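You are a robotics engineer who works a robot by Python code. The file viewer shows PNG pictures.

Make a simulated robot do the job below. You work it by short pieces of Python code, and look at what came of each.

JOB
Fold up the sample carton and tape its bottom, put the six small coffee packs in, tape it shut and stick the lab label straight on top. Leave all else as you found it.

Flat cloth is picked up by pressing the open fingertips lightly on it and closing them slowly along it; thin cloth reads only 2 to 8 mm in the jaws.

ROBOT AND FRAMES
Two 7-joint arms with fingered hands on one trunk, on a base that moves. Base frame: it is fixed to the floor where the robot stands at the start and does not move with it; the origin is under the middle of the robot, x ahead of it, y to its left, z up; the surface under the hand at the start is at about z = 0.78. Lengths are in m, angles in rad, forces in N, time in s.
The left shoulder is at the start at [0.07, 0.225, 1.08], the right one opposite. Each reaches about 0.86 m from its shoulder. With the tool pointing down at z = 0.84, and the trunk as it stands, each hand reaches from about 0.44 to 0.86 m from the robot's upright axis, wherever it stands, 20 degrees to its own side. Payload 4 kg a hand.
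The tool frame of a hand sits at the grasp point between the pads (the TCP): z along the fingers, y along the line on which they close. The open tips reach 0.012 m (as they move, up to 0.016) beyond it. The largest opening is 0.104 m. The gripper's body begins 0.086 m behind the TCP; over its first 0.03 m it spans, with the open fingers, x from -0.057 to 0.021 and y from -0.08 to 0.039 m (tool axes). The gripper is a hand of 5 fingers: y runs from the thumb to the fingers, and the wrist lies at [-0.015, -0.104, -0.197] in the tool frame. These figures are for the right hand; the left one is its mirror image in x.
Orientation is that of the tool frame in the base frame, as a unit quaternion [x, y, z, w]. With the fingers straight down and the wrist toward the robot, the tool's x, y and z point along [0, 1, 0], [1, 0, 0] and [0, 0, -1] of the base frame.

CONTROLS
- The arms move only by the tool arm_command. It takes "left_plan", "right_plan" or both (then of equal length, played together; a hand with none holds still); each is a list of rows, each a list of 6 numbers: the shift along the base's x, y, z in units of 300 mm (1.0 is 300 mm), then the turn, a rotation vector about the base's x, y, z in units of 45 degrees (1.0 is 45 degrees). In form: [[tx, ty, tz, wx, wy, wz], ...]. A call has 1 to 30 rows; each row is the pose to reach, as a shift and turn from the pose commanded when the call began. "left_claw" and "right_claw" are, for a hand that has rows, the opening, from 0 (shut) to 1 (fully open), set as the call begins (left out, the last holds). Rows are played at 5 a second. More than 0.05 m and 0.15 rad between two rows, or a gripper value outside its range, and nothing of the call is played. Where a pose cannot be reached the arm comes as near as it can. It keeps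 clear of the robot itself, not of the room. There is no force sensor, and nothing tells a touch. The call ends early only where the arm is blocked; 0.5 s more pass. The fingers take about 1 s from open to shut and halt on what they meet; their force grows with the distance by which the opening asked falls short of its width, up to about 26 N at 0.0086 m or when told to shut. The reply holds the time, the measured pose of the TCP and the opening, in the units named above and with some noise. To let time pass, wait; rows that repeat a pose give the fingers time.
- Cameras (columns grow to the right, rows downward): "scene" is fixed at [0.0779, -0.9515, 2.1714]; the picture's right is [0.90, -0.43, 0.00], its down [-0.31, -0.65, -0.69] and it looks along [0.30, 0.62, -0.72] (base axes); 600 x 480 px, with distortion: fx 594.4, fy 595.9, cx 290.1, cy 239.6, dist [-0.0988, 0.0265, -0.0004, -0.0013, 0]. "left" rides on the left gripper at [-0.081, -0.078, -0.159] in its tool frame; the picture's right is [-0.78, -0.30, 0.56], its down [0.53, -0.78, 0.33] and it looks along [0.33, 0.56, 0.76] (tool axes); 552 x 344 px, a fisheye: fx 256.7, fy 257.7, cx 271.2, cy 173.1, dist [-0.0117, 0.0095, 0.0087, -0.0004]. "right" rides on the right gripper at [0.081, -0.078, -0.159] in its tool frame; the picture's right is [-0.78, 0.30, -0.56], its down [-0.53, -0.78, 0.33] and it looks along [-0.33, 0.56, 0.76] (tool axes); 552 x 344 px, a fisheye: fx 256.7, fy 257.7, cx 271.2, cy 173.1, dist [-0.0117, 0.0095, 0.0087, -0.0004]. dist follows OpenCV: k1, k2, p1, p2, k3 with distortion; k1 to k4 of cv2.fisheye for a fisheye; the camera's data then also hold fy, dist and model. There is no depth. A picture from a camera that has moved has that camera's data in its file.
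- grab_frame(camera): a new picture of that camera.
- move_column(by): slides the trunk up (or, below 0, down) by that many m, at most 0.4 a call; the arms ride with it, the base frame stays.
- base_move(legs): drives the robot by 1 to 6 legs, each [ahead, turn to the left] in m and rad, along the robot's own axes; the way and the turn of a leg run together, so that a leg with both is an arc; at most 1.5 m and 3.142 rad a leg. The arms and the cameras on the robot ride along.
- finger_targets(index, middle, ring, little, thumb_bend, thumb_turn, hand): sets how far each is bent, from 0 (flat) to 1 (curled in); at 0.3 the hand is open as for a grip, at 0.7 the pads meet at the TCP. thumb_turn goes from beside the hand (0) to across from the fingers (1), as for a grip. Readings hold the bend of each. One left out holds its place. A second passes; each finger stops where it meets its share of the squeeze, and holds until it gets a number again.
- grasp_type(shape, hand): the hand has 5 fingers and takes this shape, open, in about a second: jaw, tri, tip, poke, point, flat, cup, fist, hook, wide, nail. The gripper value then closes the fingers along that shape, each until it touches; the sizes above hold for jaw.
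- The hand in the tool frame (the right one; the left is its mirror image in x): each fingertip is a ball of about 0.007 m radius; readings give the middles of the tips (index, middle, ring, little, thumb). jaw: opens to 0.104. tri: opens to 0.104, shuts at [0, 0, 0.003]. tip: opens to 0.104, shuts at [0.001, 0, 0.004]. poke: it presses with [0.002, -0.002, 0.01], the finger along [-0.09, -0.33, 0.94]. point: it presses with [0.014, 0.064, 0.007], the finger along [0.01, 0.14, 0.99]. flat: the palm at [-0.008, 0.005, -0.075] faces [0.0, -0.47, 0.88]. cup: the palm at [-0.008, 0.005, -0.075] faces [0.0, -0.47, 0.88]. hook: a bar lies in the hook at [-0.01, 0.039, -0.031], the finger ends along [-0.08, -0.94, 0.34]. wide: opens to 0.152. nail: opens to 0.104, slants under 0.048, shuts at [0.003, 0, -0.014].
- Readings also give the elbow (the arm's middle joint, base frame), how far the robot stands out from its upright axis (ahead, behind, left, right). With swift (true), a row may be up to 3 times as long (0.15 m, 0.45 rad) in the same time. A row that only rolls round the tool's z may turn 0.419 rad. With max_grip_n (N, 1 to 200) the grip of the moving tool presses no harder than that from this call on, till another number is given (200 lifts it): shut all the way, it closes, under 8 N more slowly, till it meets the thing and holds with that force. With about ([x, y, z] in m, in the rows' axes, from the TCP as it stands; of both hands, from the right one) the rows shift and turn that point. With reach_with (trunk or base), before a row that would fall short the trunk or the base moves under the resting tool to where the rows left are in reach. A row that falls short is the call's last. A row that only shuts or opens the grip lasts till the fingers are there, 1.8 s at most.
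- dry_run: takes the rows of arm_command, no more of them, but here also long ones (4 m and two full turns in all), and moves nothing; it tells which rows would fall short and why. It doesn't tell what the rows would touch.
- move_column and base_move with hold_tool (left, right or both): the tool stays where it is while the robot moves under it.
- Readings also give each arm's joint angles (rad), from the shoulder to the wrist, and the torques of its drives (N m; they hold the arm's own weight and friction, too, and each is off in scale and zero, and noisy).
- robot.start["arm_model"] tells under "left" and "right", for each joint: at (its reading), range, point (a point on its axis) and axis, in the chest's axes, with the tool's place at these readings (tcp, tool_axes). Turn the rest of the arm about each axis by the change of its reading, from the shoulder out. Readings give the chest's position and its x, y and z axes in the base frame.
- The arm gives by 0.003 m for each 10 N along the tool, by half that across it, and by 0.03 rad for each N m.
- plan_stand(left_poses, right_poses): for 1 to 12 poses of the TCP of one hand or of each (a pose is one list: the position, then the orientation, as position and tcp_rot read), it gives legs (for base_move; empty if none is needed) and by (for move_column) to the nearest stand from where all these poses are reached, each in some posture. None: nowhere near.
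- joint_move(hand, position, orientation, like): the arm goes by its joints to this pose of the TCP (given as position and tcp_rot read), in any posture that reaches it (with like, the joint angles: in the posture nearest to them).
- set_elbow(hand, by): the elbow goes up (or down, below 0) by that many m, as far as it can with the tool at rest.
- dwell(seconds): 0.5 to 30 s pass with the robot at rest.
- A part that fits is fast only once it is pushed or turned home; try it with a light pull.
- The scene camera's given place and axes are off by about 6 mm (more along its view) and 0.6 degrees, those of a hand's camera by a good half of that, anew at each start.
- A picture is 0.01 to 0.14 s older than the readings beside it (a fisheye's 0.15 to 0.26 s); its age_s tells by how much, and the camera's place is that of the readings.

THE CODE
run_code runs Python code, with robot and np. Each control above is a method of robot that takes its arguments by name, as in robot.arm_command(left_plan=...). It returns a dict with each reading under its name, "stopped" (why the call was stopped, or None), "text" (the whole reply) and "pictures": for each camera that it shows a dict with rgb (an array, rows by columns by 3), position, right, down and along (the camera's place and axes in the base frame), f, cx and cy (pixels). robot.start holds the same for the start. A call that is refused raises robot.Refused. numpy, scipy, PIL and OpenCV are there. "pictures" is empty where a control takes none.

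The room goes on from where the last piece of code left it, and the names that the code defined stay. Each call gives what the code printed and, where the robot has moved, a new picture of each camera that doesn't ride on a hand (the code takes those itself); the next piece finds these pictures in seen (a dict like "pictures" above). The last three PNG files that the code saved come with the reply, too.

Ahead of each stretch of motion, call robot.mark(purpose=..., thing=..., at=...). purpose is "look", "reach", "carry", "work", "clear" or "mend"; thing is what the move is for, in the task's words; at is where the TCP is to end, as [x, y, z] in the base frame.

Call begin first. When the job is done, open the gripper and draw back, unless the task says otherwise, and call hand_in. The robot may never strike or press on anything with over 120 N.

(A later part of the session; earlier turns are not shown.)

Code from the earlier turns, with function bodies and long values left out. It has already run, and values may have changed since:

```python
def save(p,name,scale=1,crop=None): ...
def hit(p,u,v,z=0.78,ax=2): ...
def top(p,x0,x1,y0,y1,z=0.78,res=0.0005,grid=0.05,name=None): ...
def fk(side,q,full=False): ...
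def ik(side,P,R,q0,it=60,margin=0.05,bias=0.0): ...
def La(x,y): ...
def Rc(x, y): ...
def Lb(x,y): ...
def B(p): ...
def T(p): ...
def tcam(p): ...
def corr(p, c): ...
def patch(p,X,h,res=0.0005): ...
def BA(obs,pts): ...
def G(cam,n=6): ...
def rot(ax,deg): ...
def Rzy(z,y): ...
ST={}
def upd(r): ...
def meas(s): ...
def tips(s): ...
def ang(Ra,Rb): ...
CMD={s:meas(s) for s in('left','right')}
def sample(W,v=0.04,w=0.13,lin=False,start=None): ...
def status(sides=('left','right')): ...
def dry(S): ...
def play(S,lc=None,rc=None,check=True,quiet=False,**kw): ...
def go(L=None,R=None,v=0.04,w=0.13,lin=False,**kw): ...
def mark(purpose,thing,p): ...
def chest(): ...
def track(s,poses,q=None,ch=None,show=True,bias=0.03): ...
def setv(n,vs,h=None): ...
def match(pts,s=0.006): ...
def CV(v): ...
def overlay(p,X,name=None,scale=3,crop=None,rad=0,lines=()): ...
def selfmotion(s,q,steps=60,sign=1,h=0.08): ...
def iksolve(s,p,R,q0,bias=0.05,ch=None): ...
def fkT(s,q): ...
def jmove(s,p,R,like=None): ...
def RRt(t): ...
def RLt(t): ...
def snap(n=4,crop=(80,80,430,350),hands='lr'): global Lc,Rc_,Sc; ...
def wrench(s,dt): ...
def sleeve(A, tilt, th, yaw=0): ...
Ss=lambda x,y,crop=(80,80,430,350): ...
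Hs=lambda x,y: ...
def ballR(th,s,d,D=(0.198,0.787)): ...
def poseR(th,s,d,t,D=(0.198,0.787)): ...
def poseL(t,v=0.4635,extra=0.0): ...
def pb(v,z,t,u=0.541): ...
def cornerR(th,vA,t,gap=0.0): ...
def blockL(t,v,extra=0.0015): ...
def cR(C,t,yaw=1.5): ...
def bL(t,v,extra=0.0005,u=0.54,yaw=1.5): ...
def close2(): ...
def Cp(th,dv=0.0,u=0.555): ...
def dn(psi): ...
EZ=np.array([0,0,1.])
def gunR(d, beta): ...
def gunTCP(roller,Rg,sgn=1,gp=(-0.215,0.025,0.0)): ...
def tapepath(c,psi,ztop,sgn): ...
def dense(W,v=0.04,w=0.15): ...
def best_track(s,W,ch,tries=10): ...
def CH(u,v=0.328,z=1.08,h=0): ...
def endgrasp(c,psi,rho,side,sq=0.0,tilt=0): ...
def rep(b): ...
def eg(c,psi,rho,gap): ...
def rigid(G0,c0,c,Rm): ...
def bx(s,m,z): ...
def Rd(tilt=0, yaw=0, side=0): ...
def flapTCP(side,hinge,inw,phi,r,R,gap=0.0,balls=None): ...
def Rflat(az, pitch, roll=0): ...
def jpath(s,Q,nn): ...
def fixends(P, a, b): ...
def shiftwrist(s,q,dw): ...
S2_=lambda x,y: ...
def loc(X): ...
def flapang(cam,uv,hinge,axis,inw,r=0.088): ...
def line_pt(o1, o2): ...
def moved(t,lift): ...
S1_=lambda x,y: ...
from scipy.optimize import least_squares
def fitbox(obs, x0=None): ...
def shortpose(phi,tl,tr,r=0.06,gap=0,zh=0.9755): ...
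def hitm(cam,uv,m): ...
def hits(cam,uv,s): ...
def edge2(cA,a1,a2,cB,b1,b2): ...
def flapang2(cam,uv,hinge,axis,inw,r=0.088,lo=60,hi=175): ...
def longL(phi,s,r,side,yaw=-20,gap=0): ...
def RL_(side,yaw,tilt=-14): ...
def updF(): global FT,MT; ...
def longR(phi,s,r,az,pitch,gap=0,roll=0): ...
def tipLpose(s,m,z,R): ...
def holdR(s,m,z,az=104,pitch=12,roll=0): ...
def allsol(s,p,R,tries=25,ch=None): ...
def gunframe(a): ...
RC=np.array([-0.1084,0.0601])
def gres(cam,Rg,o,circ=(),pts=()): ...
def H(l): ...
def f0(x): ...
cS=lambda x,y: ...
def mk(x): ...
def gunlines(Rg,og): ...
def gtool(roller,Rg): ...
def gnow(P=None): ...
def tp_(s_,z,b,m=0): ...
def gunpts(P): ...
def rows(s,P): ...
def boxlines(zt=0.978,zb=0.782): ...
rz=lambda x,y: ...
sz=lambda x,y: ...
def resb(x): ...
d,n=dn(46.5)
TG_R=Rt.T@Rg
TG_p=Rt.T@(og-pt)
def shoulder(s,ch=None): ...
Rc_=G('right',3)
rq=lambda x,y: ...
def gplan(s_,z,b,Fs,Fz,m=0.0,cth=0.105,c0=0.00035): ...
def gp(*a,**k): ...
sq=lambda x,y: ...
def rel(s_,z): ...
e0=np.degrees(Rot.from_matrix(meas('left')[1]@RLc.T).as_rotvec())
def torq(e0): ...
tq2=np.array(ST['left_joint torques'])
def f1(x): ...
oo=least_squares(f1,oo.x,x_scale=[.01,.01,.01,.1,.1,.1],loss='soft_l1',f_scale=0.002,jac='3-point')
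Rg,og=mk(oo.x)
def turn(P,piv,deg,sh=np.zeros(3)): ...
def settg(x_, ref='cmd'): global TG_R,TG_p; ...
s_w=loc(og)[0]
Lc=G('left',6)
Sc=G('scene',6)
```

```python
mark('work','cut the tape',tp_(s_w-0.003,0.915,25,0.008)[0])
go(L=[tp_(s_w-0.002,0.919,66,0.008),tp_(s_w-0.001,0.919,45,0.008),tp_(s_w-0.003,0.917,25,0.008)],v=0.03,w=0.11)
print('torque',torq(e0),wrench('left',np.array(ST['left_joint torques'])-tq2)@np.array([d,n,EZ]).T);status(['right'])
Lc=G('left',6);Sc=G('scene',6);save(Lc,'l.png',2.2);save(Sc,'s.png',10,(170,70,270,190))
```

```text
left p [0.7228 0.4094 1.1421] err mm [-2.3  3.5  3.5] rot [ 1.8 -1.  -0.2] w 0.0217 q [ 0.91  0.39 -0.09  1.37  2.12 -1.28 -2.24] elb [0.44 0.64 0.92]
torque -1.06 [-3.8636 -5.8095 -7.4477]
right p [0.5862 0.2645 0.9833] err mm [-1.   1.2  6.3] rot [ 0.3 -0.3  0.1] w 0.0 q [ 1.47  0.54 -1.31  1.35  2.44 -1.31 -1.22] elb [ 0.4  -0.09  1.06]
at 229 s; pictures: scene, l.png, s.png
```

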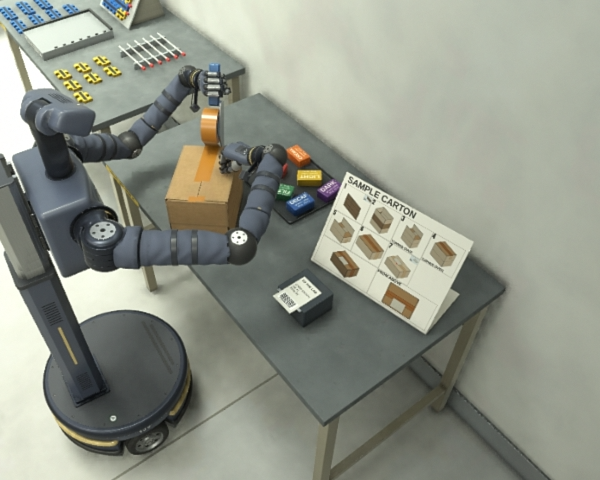

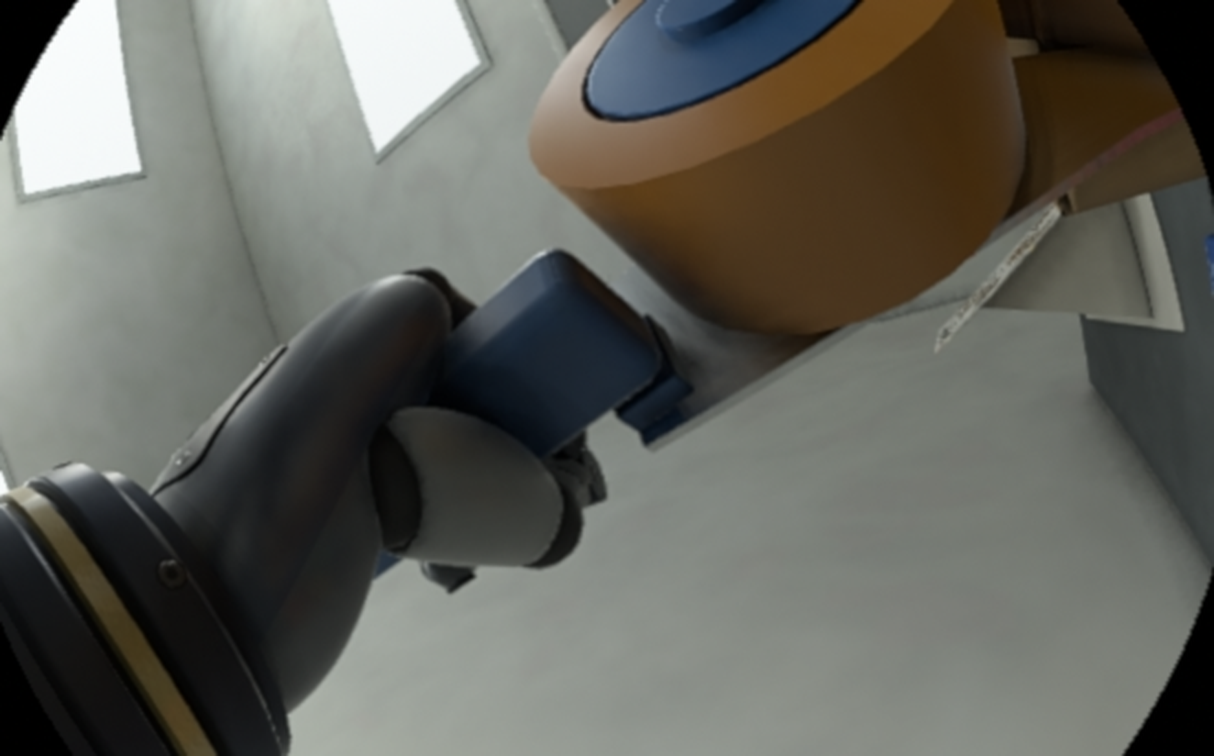

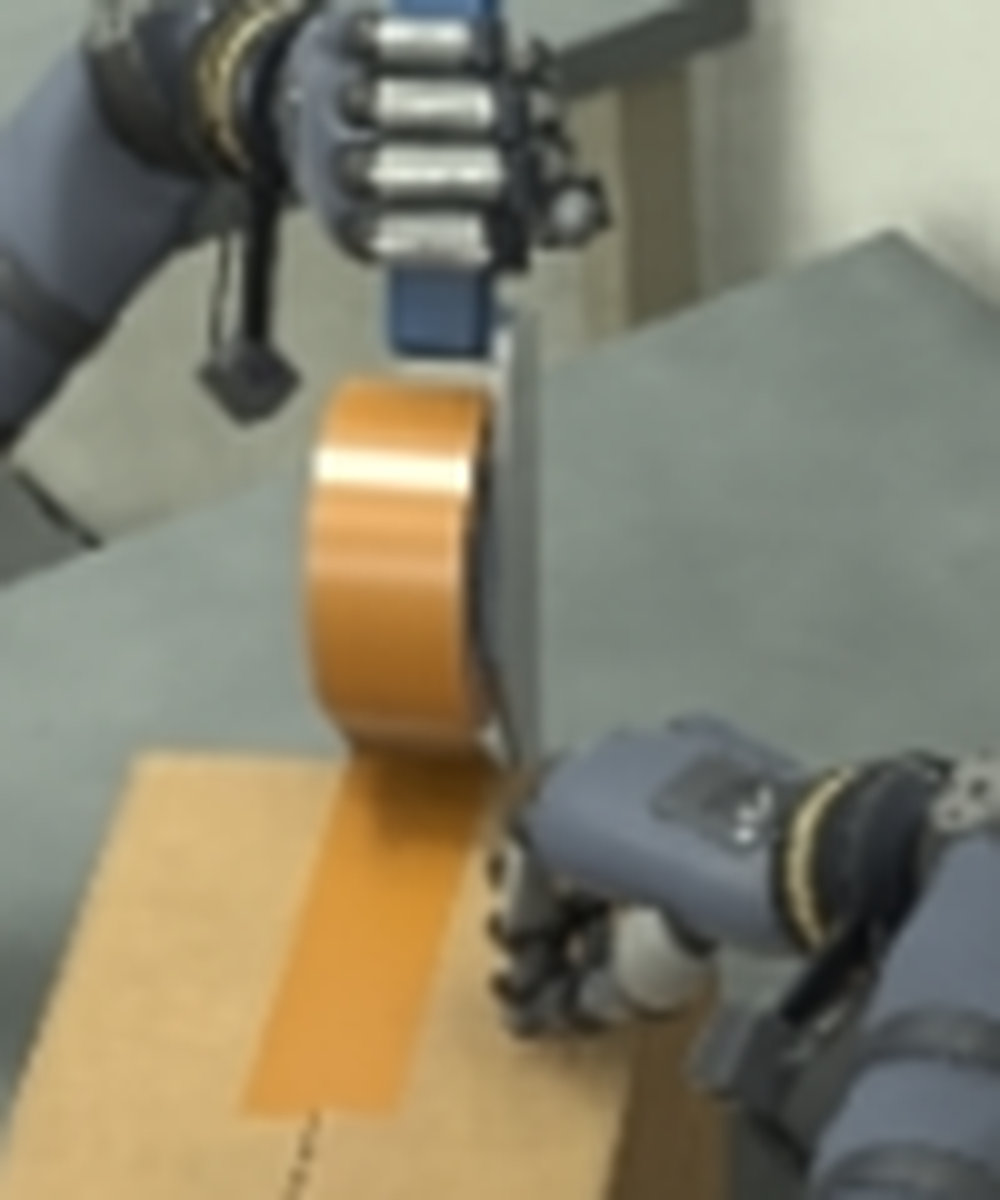

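```python
print(status())
snap()
```

```text
left p [0.7228 0.4094 1.1421] err mm [-2.3  3.5  3.5] rot [ 1.8 -1.  -0.2] w 0.0217 q [ 0.91  0.39 -0.09  1.37  2.12 -1.28 -2.24] elb [0.44 0.64 0.92]
right p [0.5862 0.2645 0.9833] err mm [-1.   1.2  6.3] rot [ 0.3 -0.3  0.1] w 0.0 q [ 1.47  0.54 -1.31  1.35  2.44 -1.31 -1.22] elb [ 0.4  -0.09  1.06]
None
at 229 s; pictures: l.png, r.png, s.png
```

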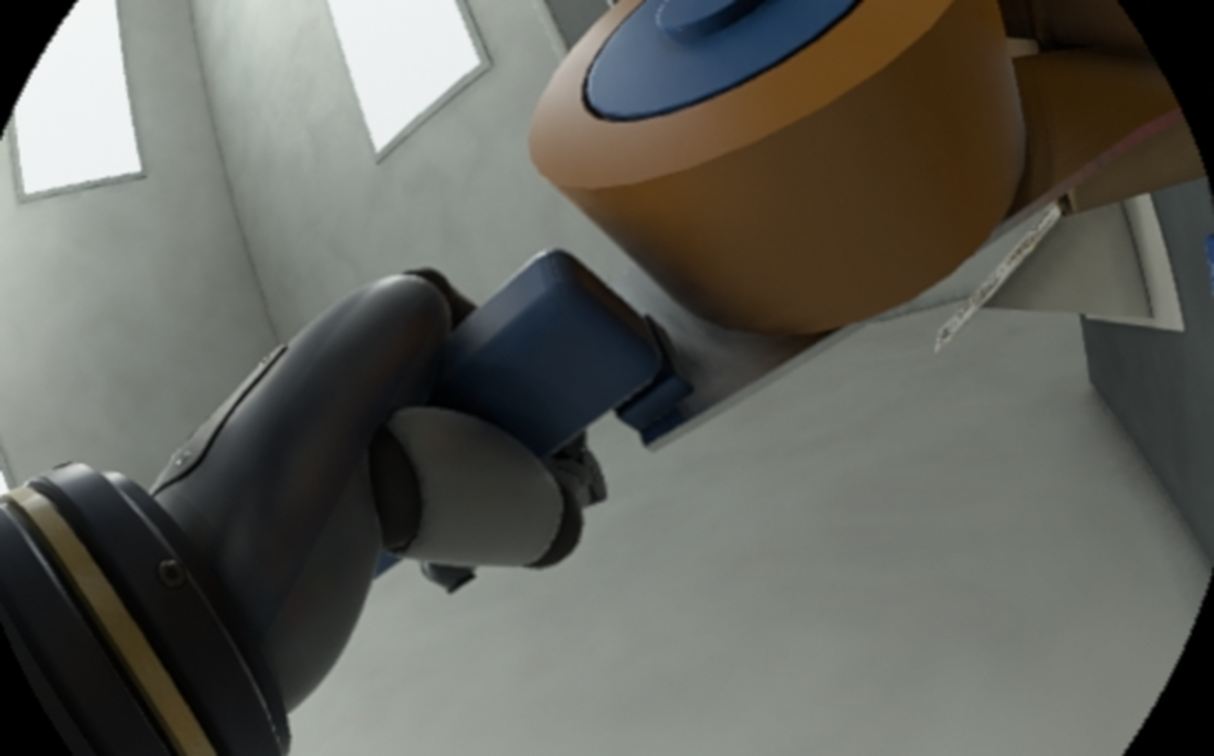

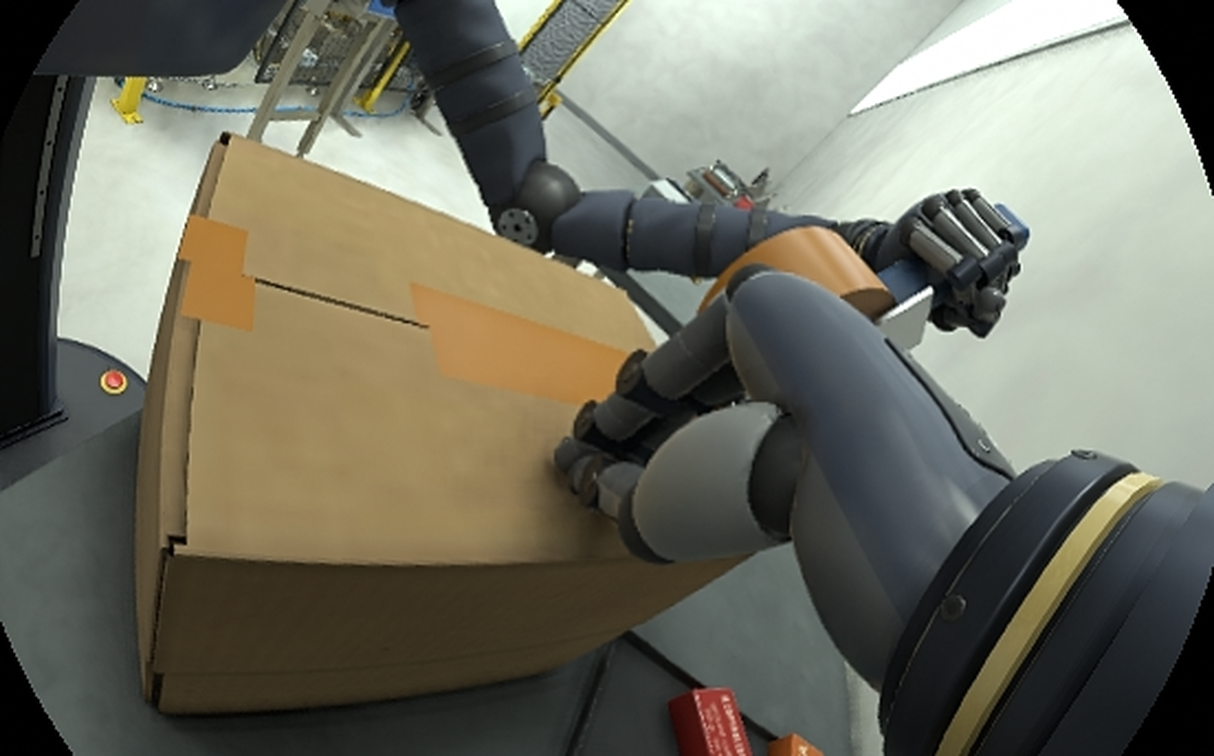

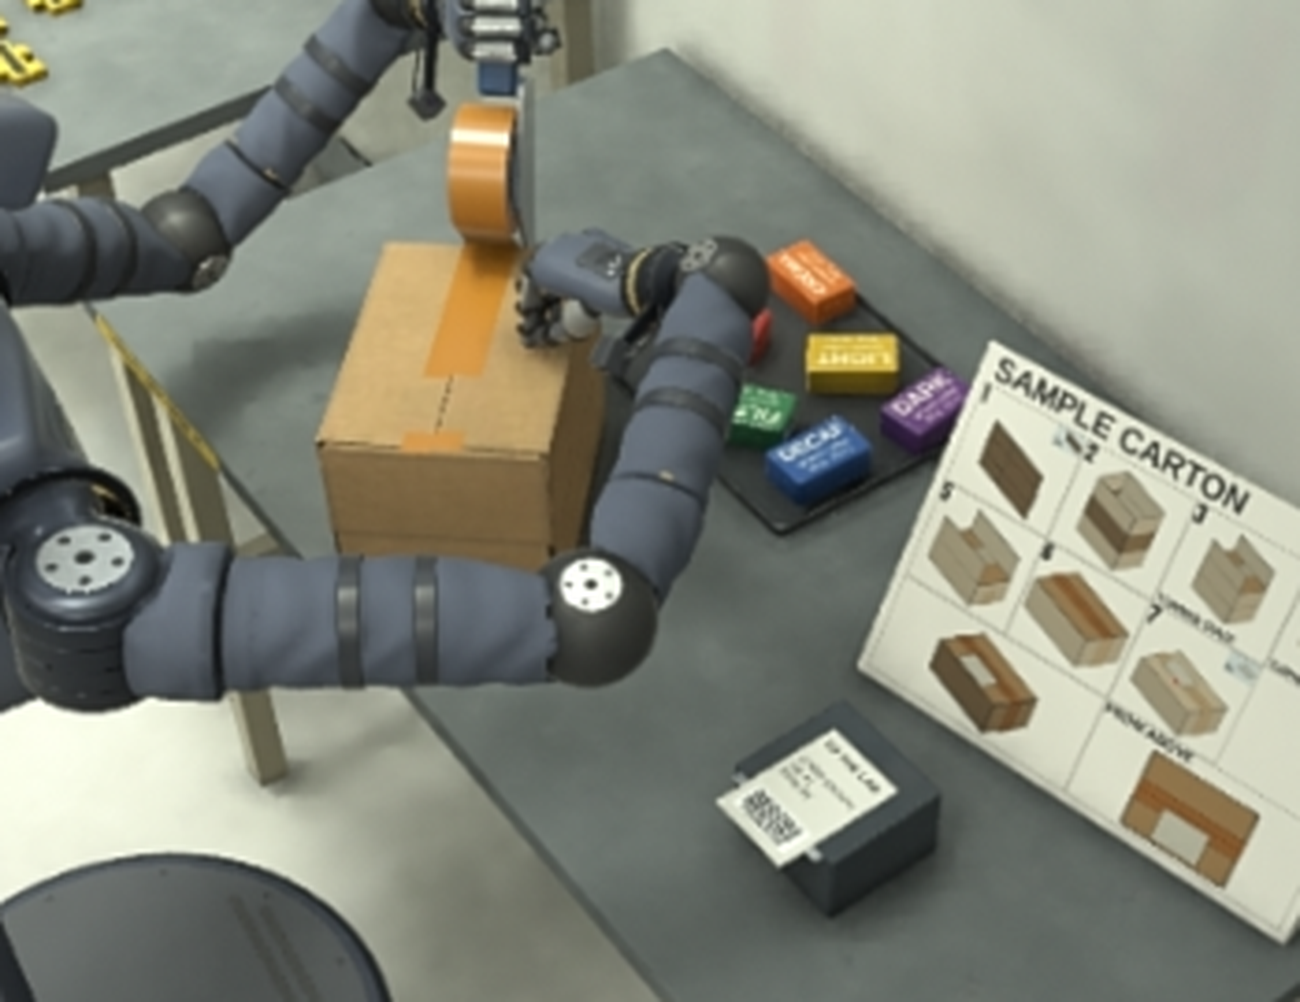

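```python
r_,Rg_=gnow();print(loc(r_), np.degrees(np.arctan2(-Rg_[:,0]@d,-Rg_[2,0])), s_w)
W=[tp_(s_w+0.02,0.925,27,0.008),tp_(s_w+0.02,0.965,27,0.008),tp_(s_w+0.005,1.02,25,0.008)]
mark('clear','tape gun',W[-1][0])
go(L=W,v=0.02)
snap(crop=(130,40,290,240))
```

```text
[0.1566 0.0142 0.9195] 22.952782441430504 0.1504
left p [0.7274 0.409  1.2419] err mm [-3.2 -2.7  0.3] rot [0.  0.6 0.2] w 0.0217 q [ 1.13  0.38 -0.11  1.3   2.09 -1.24 -2.06] elb [0.47 0.64 0.98]
at 231 s; pictures: scene, l.png, r.png, s.png
```

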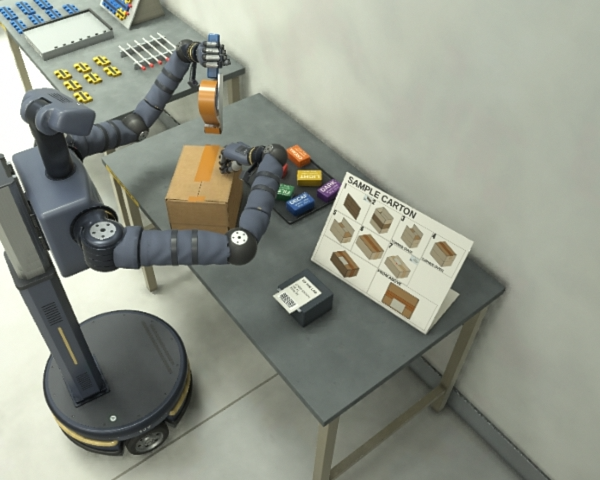

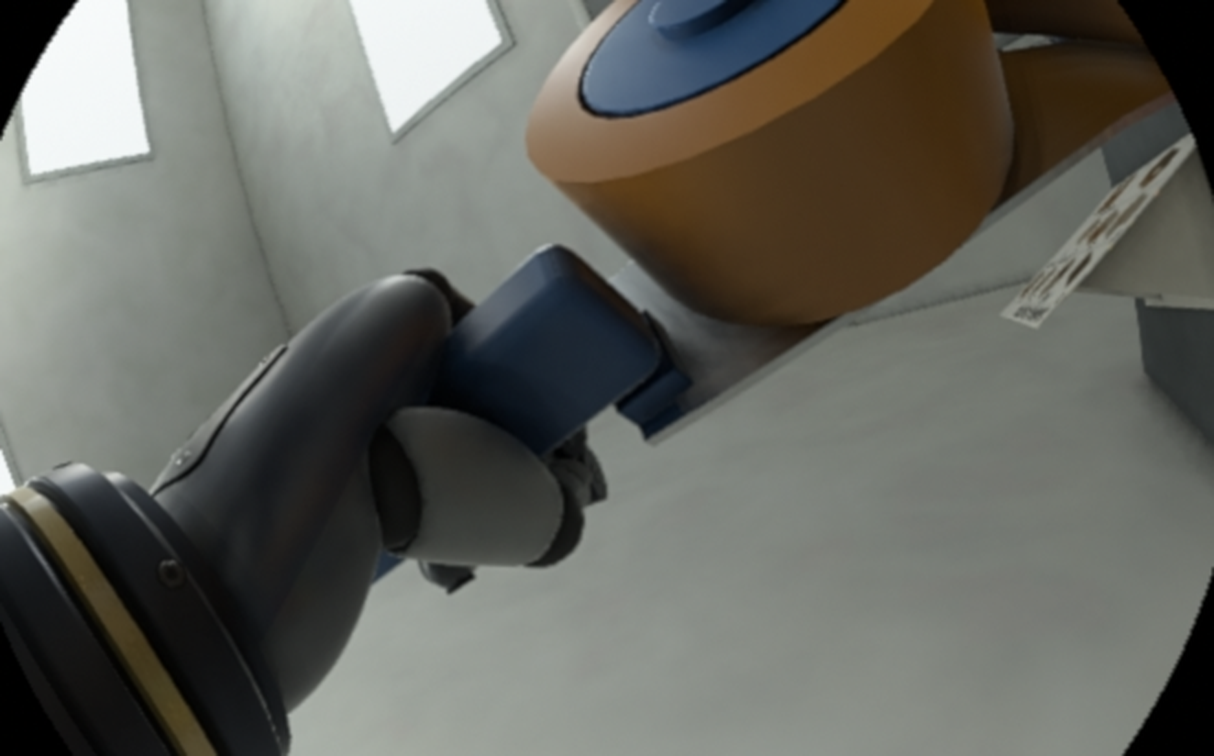

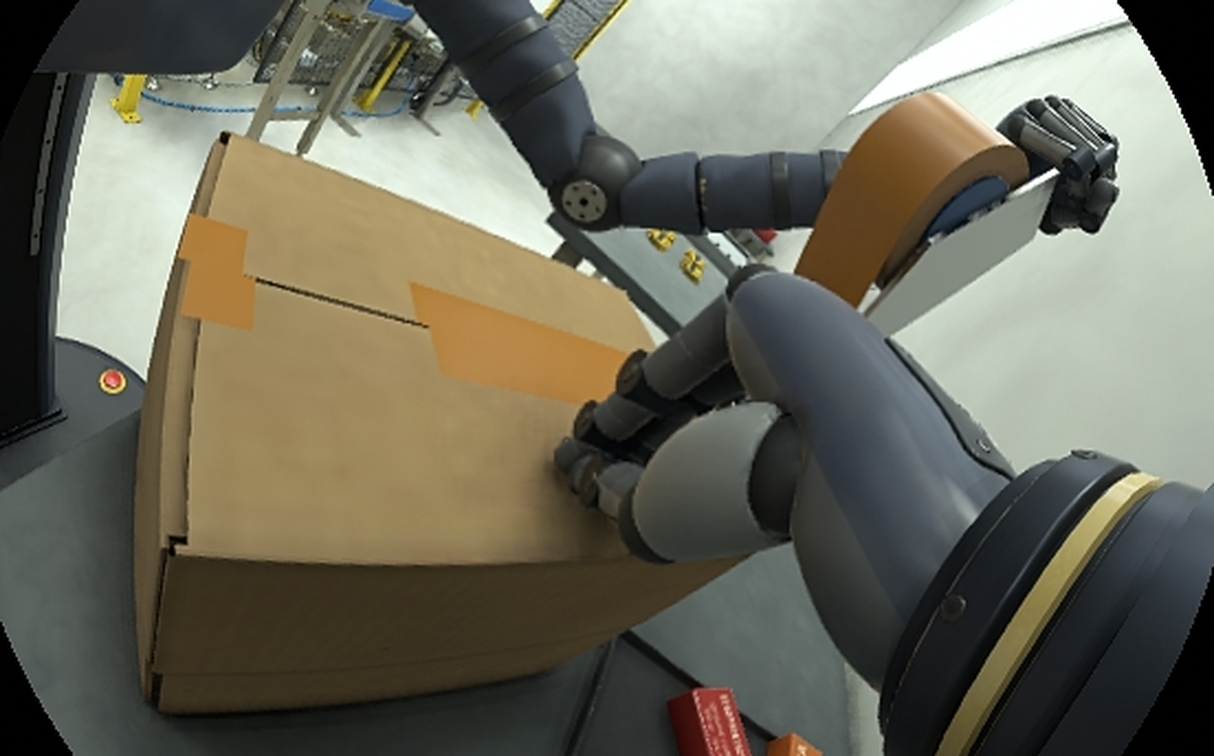

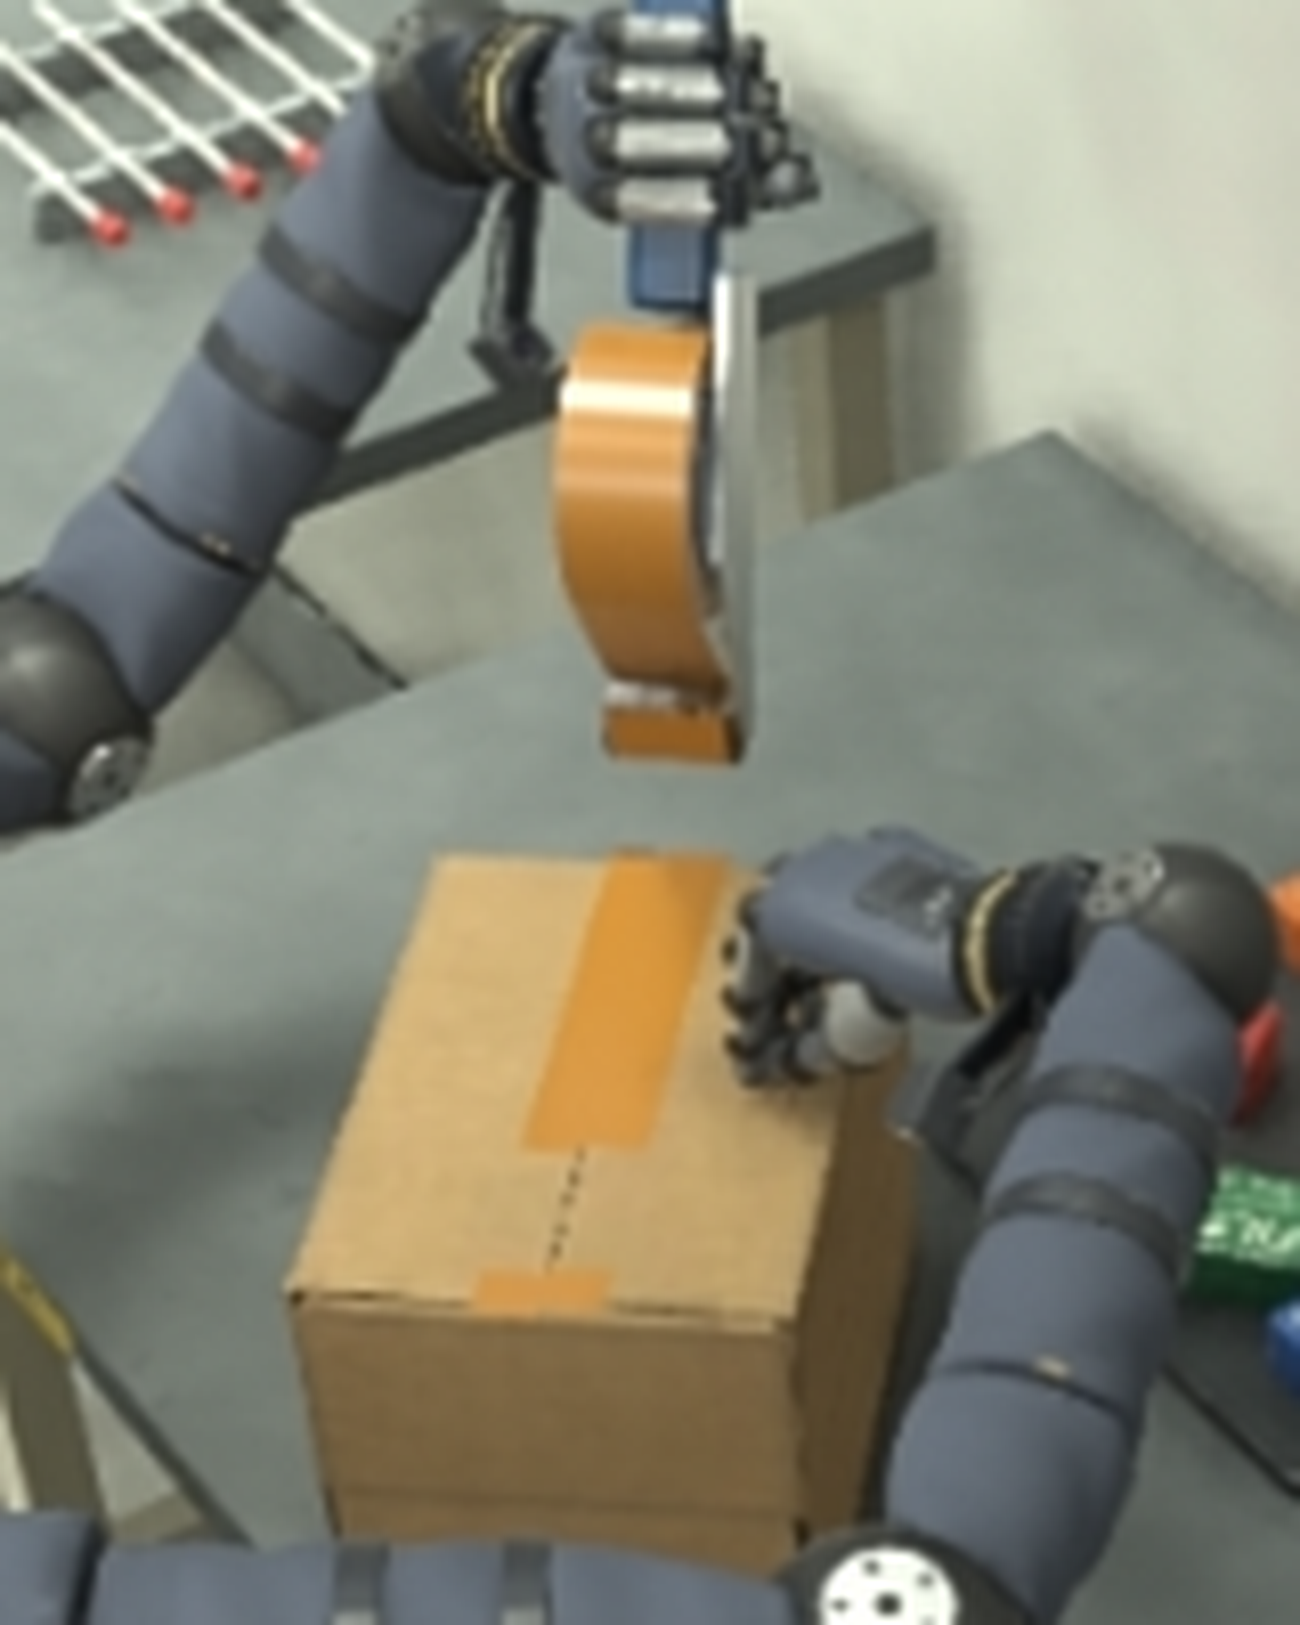

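```python
print(TG_R.round(3),TG_p.round(3),oo.x)
print(chest(),shoulder('left'),shoulder('right'))
print([ (j['range']) for j in robot.start['arm_model']['left']['joints']] if 'joints' in robot.start['arm_model']['left'] else robot.start['arm_model']['left'])
```

```text
[[-0.999  0.012  0.034]
 [ 0.018  0.985  0.169]
 [-0.032  0.169 -0.985]] [-0.22  -0.03  -0.088] [-0.2211 -0.0266 -0.0818  0.1732 -0.0216 -0.0393]
(array([0.0801, 0.323 , 1.0905]), array([[ 0.9961,  0.089 , -0.0009],
       [-0.089 ,  0.9961, -0.0001],
       [ 0.0009,  0.0002,  1.    ]])) [0.1696 0.5407 1.0906] [0.1296 0.0929 1.0905]
{'at': [0.40614, 1.37741, 0.35727, 2.06664, 1.45718, -1.75842, 0.42795], 'range': [[-1.15192, 2.96706], [-0.40143, 2.56563], [-2.56563, 2.56563], [0.03491, 2.51327], [-2.86234, 2.86234], [-2.00713, 2.00713], [-3.00197, 3.00197]], 'point': [[0.0698, 0.1548, 0.0001], [0.0698, 0.2248, 0.0001], [0.0773, 0.322, -0.0173], [0.1094, 0.55, -0.0444], [0.1773, 0.5275, 0.0272], [0.3041, 0.4415, 0.172], [0.3372, 0.4415, 0.1281]], 'axis': [[0.0, -1.0, -0.0002], [0.9186, -0.0001, 0.3952], [-0.0759, -0.9814, 0.1763], [0.6846, -0.1799, -0.7064], [-0.6015, 0.4079, -0.6869], [-0.3314, -0.9098, -0.25], [-0.6019, -0.0002, 0.7986]], 'slides': [False, False, False, False, False, False, False], 'tcp': [0.4086, 0.4265, -0.0253], 'tool_axes': [[0.0, 1.0, 0.0002], [1.0, 0.0, 0.0001], [0.0001, 0.0002, -1.0]]}
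at 231 s; pictures: none, as the robot has not moved
```

```python
def segd(P,a,b):
    t=np.clip((P-a)@(b-a)/((b-a)@(b-a)),0,1);return np.linalg.norm(P-a-t*(b-a))
snap(n=6,hands='')
overlay(Sc,[], 's.png',6,(140,110,280,260),lines=boxlines(0.972))
overlay(Rc_,[], 'r.png',2.4,lines=boxlines(0.972))
shR=shoulder('right');elR=T(ST['right_elbow'])
for b in [-20,-28,-35,-42,-50]:
    W=[tp_(0.05,1.02,20),tp_(-0.1,1.02,-10),tp_(-0.17,1.0,b),tp_(-0.15,0.925,b)]
    S=sample({'left':W},0.04,0.13)
    g=gunpts(W[-1]);o,Rg=gnow(W[-1]);fist=o+Rg@[-0.23,0.031,0]
    r=track('left',S['left'],show=False)
    print(b,'butt',g['butt'].round(3),round(segd(g['butt'],shR,elR),3),'fist',round(segd(fist,shR,elR),3),'wrist',g['wrist'].round(3),'cam',g['cam'].round(2),r[-1][0].round(2),r[-1][3].round(2),round(max(x[1] for x in r),4))
    print('   ',dry(S)[:300])
```

```text
-20 butt [0.347 0.103 1.196] 0.175 fist 0.16 wrist [0.365 0.272 1.174] cam [0.39 0.25 1.07] [ 1.43  0.1  -1.17  2.14  0.88 -0.85 -1.12] [0.5  0.53 1.05] 0.0
    every row is in reach
left fingertips at the last pose, as now bent (base frame): [[0.356, 0.176, 1.117], [0.361, 0.181, 1.136], [0.358, 0.182, 1.15], [0.358, 0.173, 1.158], [0.365, 0.14, 1.11]]
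-28 butt [0.322 0.077 1.175] 0.135 fist 0.129 wrist [0.341 0.247 1.172] cam [0.38 0.23 1.07] [ 1.54  0.03 -1.27  2.11  0.85 -0.9  -1.08] [0.5  0.5  1.09] 0.0
    every row is in reach
left fingertips at the last pose, as now bent (base frame): [[0.343, 0.154, 1.101], [0.346, 0.157, 1.12], [0.342, 0.157, 1.135], [0.341, 0.146, 1.141], [0.352, 0.12, 1.09]]
-35 butt [0.302 0.055 1.153] 0.099 fist 0.103 wrist [0.32  0.225 1.166] cam [0.37 0.22 1.07] [ 1.63 -0.04 -1.35  2.08  0.84 -0.94 -1.06] [0.49 0.48 1.11] 0.0
    every row is in reach
left fingertips at the last pose, as now bent (base frame): [[0.332, 0.137, 1.084], [0.333, 0.138, 1.103], [0.329, 0.136, 1.117], [0.328, 0.125, 1.123], [0.342, 0.104, 1.07]]
-42 butt [0.283 0.036 1.127] 0.062 fist 0.082 wrist [0.301 0.204 1.157] cam [0.35 0.21 1.07] [ 1.7  -0.12 -1.42  2.05  0.84 -0.98 -1.05] [0.49 0.45 1.13] 0.0
    left hand would fall short: row 16, 17 (row 16: the arm would meet the other arm; short by 0.034 m and 0.0 rad; the last pose is in reach with the trunk moved by -0.05 m; with reach_with the robot looks for a place from which the rows are in reach)
left fingertips at the last pose, as now bent (base
-50 butt [0.266 0.017 1.094] 0.02 fist 0.068 wrist [0.279 0.181 1.142] cam [0.34 0.19 1.06] [ 1.77 -0.21 -1.49  2.    0.85 -1.02 -1.05] [0.47 0.42 1.15] 0.0
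    left hand would fall short: row 15, 16, 17, 18 (row 15: the arm would meet the other arm; short by 0.006 m and 0.017 rad; the last pose is in reach with the trunk moved by 0.05 m; with reach_with the robot looks for a place from which the rows are in reach)
left fingertips at the last pose, as now b
at 231 s; pictures: scene, s.png, r.png
```

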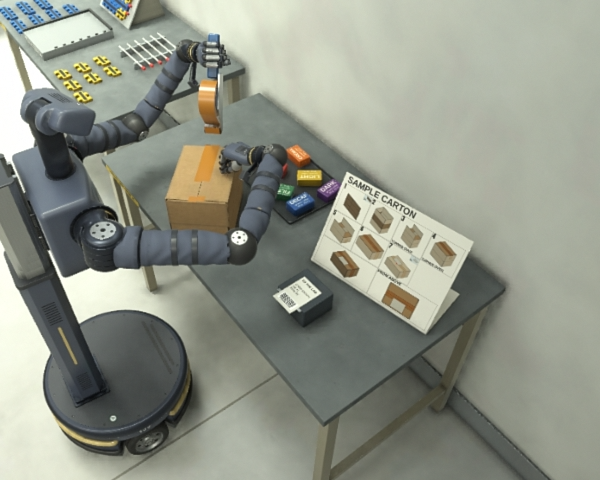

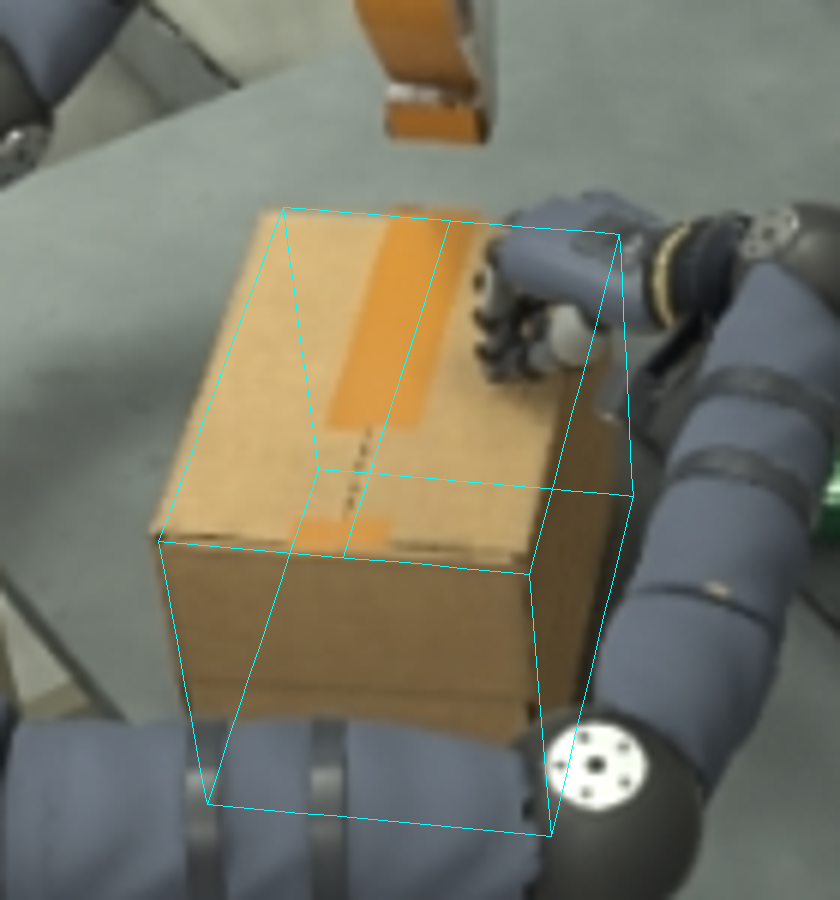

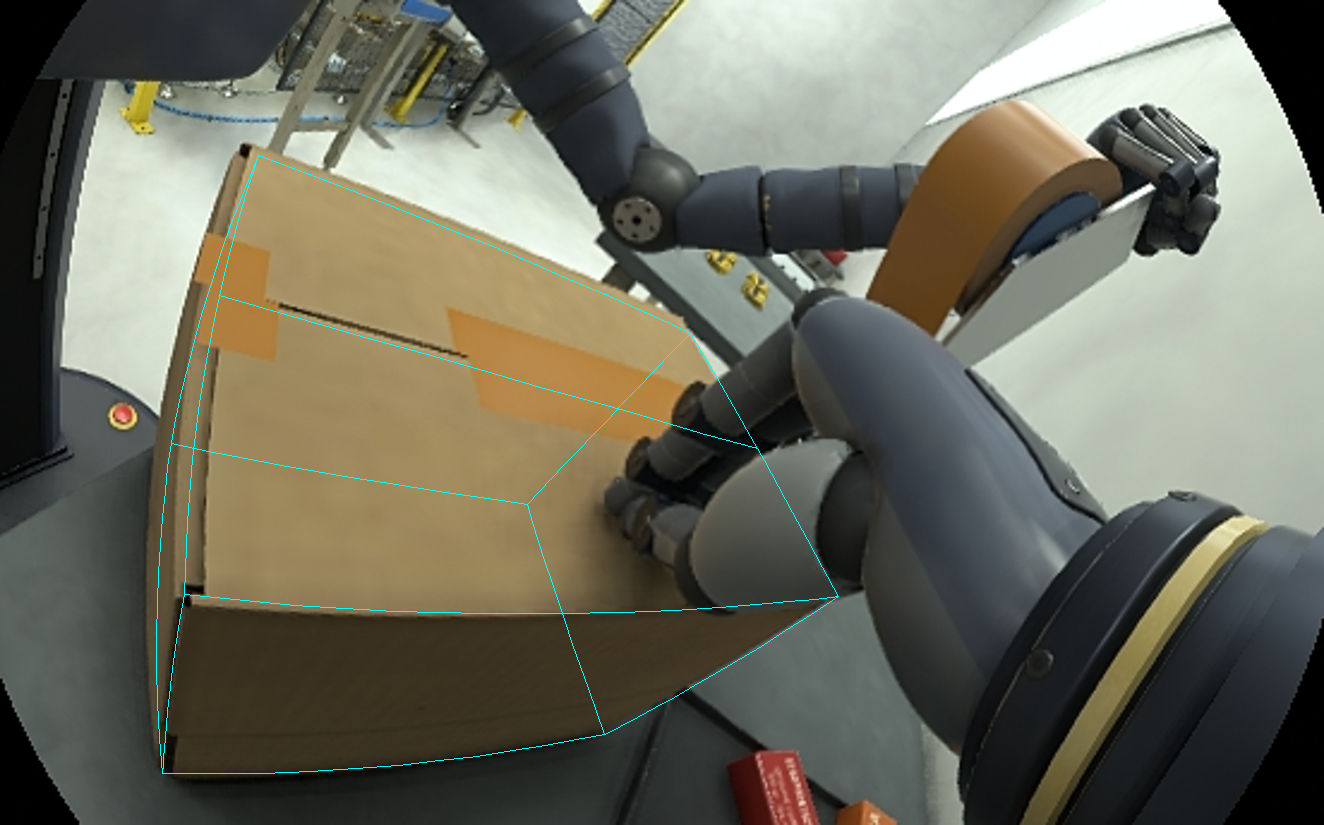

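```python
Hr=lambda x,y,sc=2.4:((x+0.5)/sc-0.5,(y+0.5)/sc-0.5)
Sx=lambda x,y,sc=6,o=(140,110):((x+0.5)/sc-0.5+o[0],(y+0.5)/sc-0.5+o[1])
xr=fitbox([(Rc_,Hr(244,147),(-0.133,0.0925,0.972)),(Rc_,Hr(184,597),(-0.133,-0.0925,0.972)),(Rc_,Hr(163,773),(-0.133,-0.0925,0.782)),(Rc_,Hr(690,322),(0.133,0.0925,0.972))])
xs=fitbox([(Sc,Sx(262,212),(0.133,0.0925,0.972)),(Sc,Sx(149,531),(-0.133,0.0925,0.972)),(Sc,Sx(527,562),(-0.133,-0.0925,0.972))])
for uv in [(280,305),(467,356)]: print('seam',loc(hit(Rc_,*Hr(*uv),0.972)))
o,Rg=gnow()
overlay(Sc,[], 's.png',7,(160,20,270,160),lines=gunlines(Rg,o))
overlay(Rc_,[], 'r.png',5,(330,20,530,180),lines=gunlines(Rg,o))
overlay(Lc,[], 'l.png',2.4,lines=gunlines(Rg,o))
```

```text
fit [ 0.5375  0.3076 47.6956] res mm [3.2 0.4 0.6 4.8]
fit [ 0.5379  0.3158 48.3088] res mm [4.3 3.8 1.3]
seam [-0.113   0.0035  0.972 ]
seam [-0.0433  0.0054  0.972 ]
at 231 s; pictures: s.png, r.png, l.png
```

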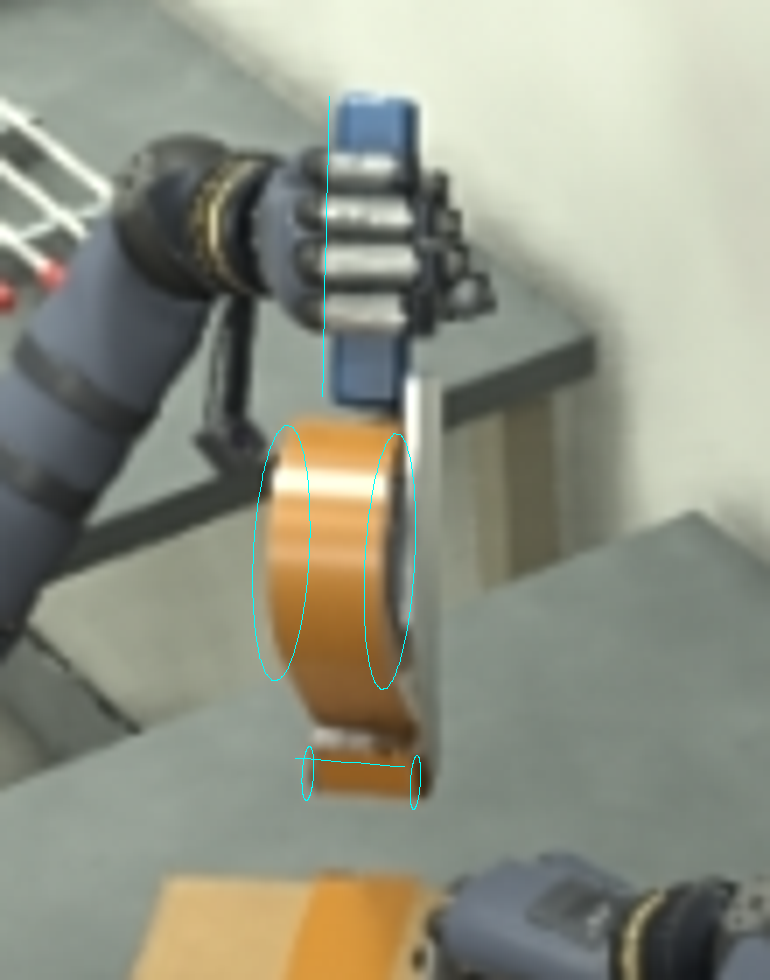

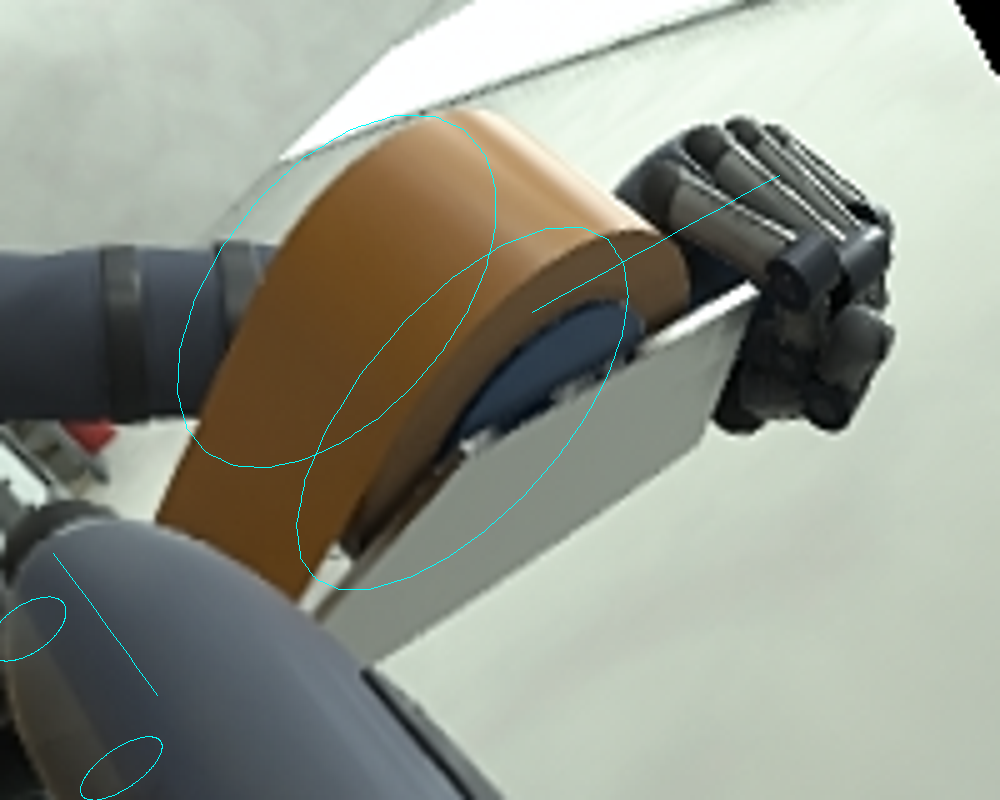

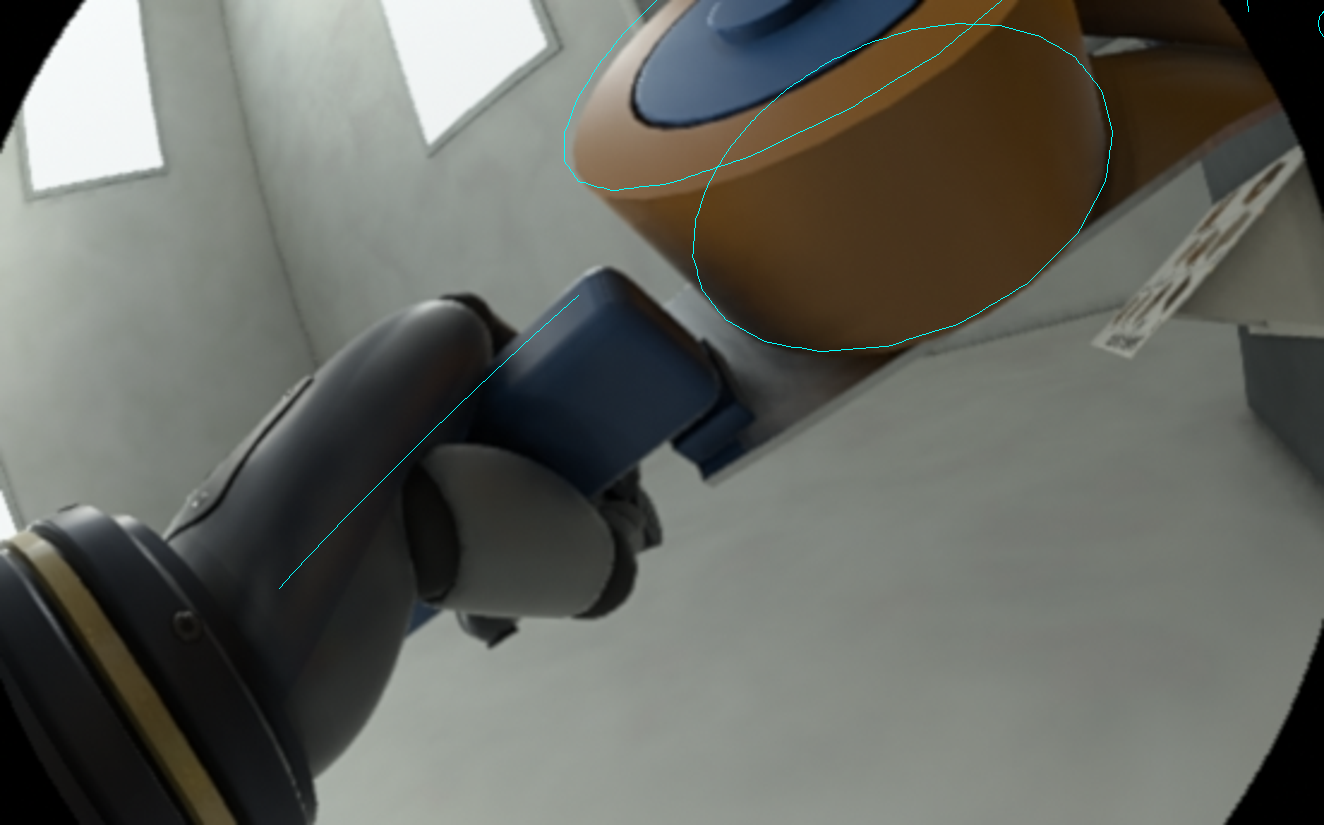

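```python
bc=np.array([0.5375,0.3085,0]);psi=47.8;d,n=dn(psi)
W=[tp_(0.05,1.025,15),tp_(-0.1,1.025,-15),tp_(-0.175,0.995,-30),tp_(-0.175,0.925,-32)]
S=sample({'left':W},0.04,0.13);print(dry(S)[:200])
mark('reach','carton bottom, near end wall, with the tape gun',W[-1][0])
play(S)
snap(crop=(110,60,270,260))
o,Rg=gnow()
overlay(Sc,[], 's.png',6,(120,90,270,260),lines=gunlines(Rg,o))
overlay(Rc_,[], 'r.png',5,(0,0,250,200),lines=gunlines(Rg,o))
overlay(Lc,[], 'l.png',2.4,lines=gunlines(Rg,o))
```

```text
left hand would fall short: row 16 (row 16: the arm would meet the other arm; short by 0.005 m and 0.0 rad; the last pose is in reach with the trunk moved by -0.05 m; with reach_with the robot looks f
DRY: left hand would fall short: row 16 (row 16: the arm would meet the other arm; short by 0.005 m and 0.0 rad; the last pose is in reach with the trunk moved by -0.05 m; with reach_with the robot looks for a place from which the rows are in reach)
left fingertips at the last pose, as now bent (base frame): [[0.326, 0.12, 1.091], [0.328, 0.122, 1.111], [0.324, 0.121, 1.125], [0.324, 0.11, 1.131], [0.336, 0.087, 1.079]]
Traceback (most recent call last):
  File "code151", line 5, in <module>
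    play(S)
    ~~~~^^^
  File "code10", line 51, in play
    if not t.startswith('every row is in reach'): print('DRY:',t);raise RuntimeError('not in reach')
                                                                  ^^^^^^^^^^^^^^^^^^^^^^^^^^^^^^^^^^
RuntimeError: not in reach
at 231 s; pictures: scene
```

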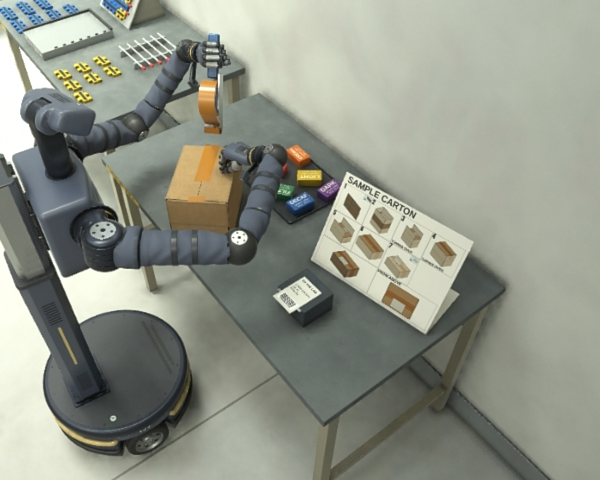

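```python
W=[tp_(0.05,1.025,15),tp_(-0.1,1.025,-13),tp_(-0.172,0.995,-26),tp_(-0.172,0.925,-28)]
S=sample({'left':W},0.04,0.13);print(dry(S)[:200])
mark('reach','carton bottom, near end wall, with the tape gun',W[-1][0])
play(S)
snap(crop=(110,60,270,260))
o,Rg=gnow()
overlay(Sc,[], 's.png',6,(120,90,270,260),lines=gunlines(Rg,o))
overlay(Rc_,[], 'r.png',5,(0,0,250,200),lines=gunlines(Rg,o))
overlay(Lc,[], 'l.png',2.4,lines=gunlines(Rg,o))
```

```text
every row is in reach
left fingertips at the last pose, as now bent (base frame): [[0.334, 0.133, 1.101], [0.337, 0.136, 1.12], [0.333, 0.135, 1.135], [0.333, 0.125, 1.141], [0.344, 0.099, 1.09]]
left p [0.3748 0.0206 1.1005] err mm [-3.6 -2.4  1.4] rot [-0.6  0.5  0.6] w 0.0218 q [ 1.71 -0.03 -1.39  2.08  0.75 -0.83 -0.82] elb [0.49 0.48 1.14]
at 234 s; pictures: scene, s.png, r.png, l.png
```

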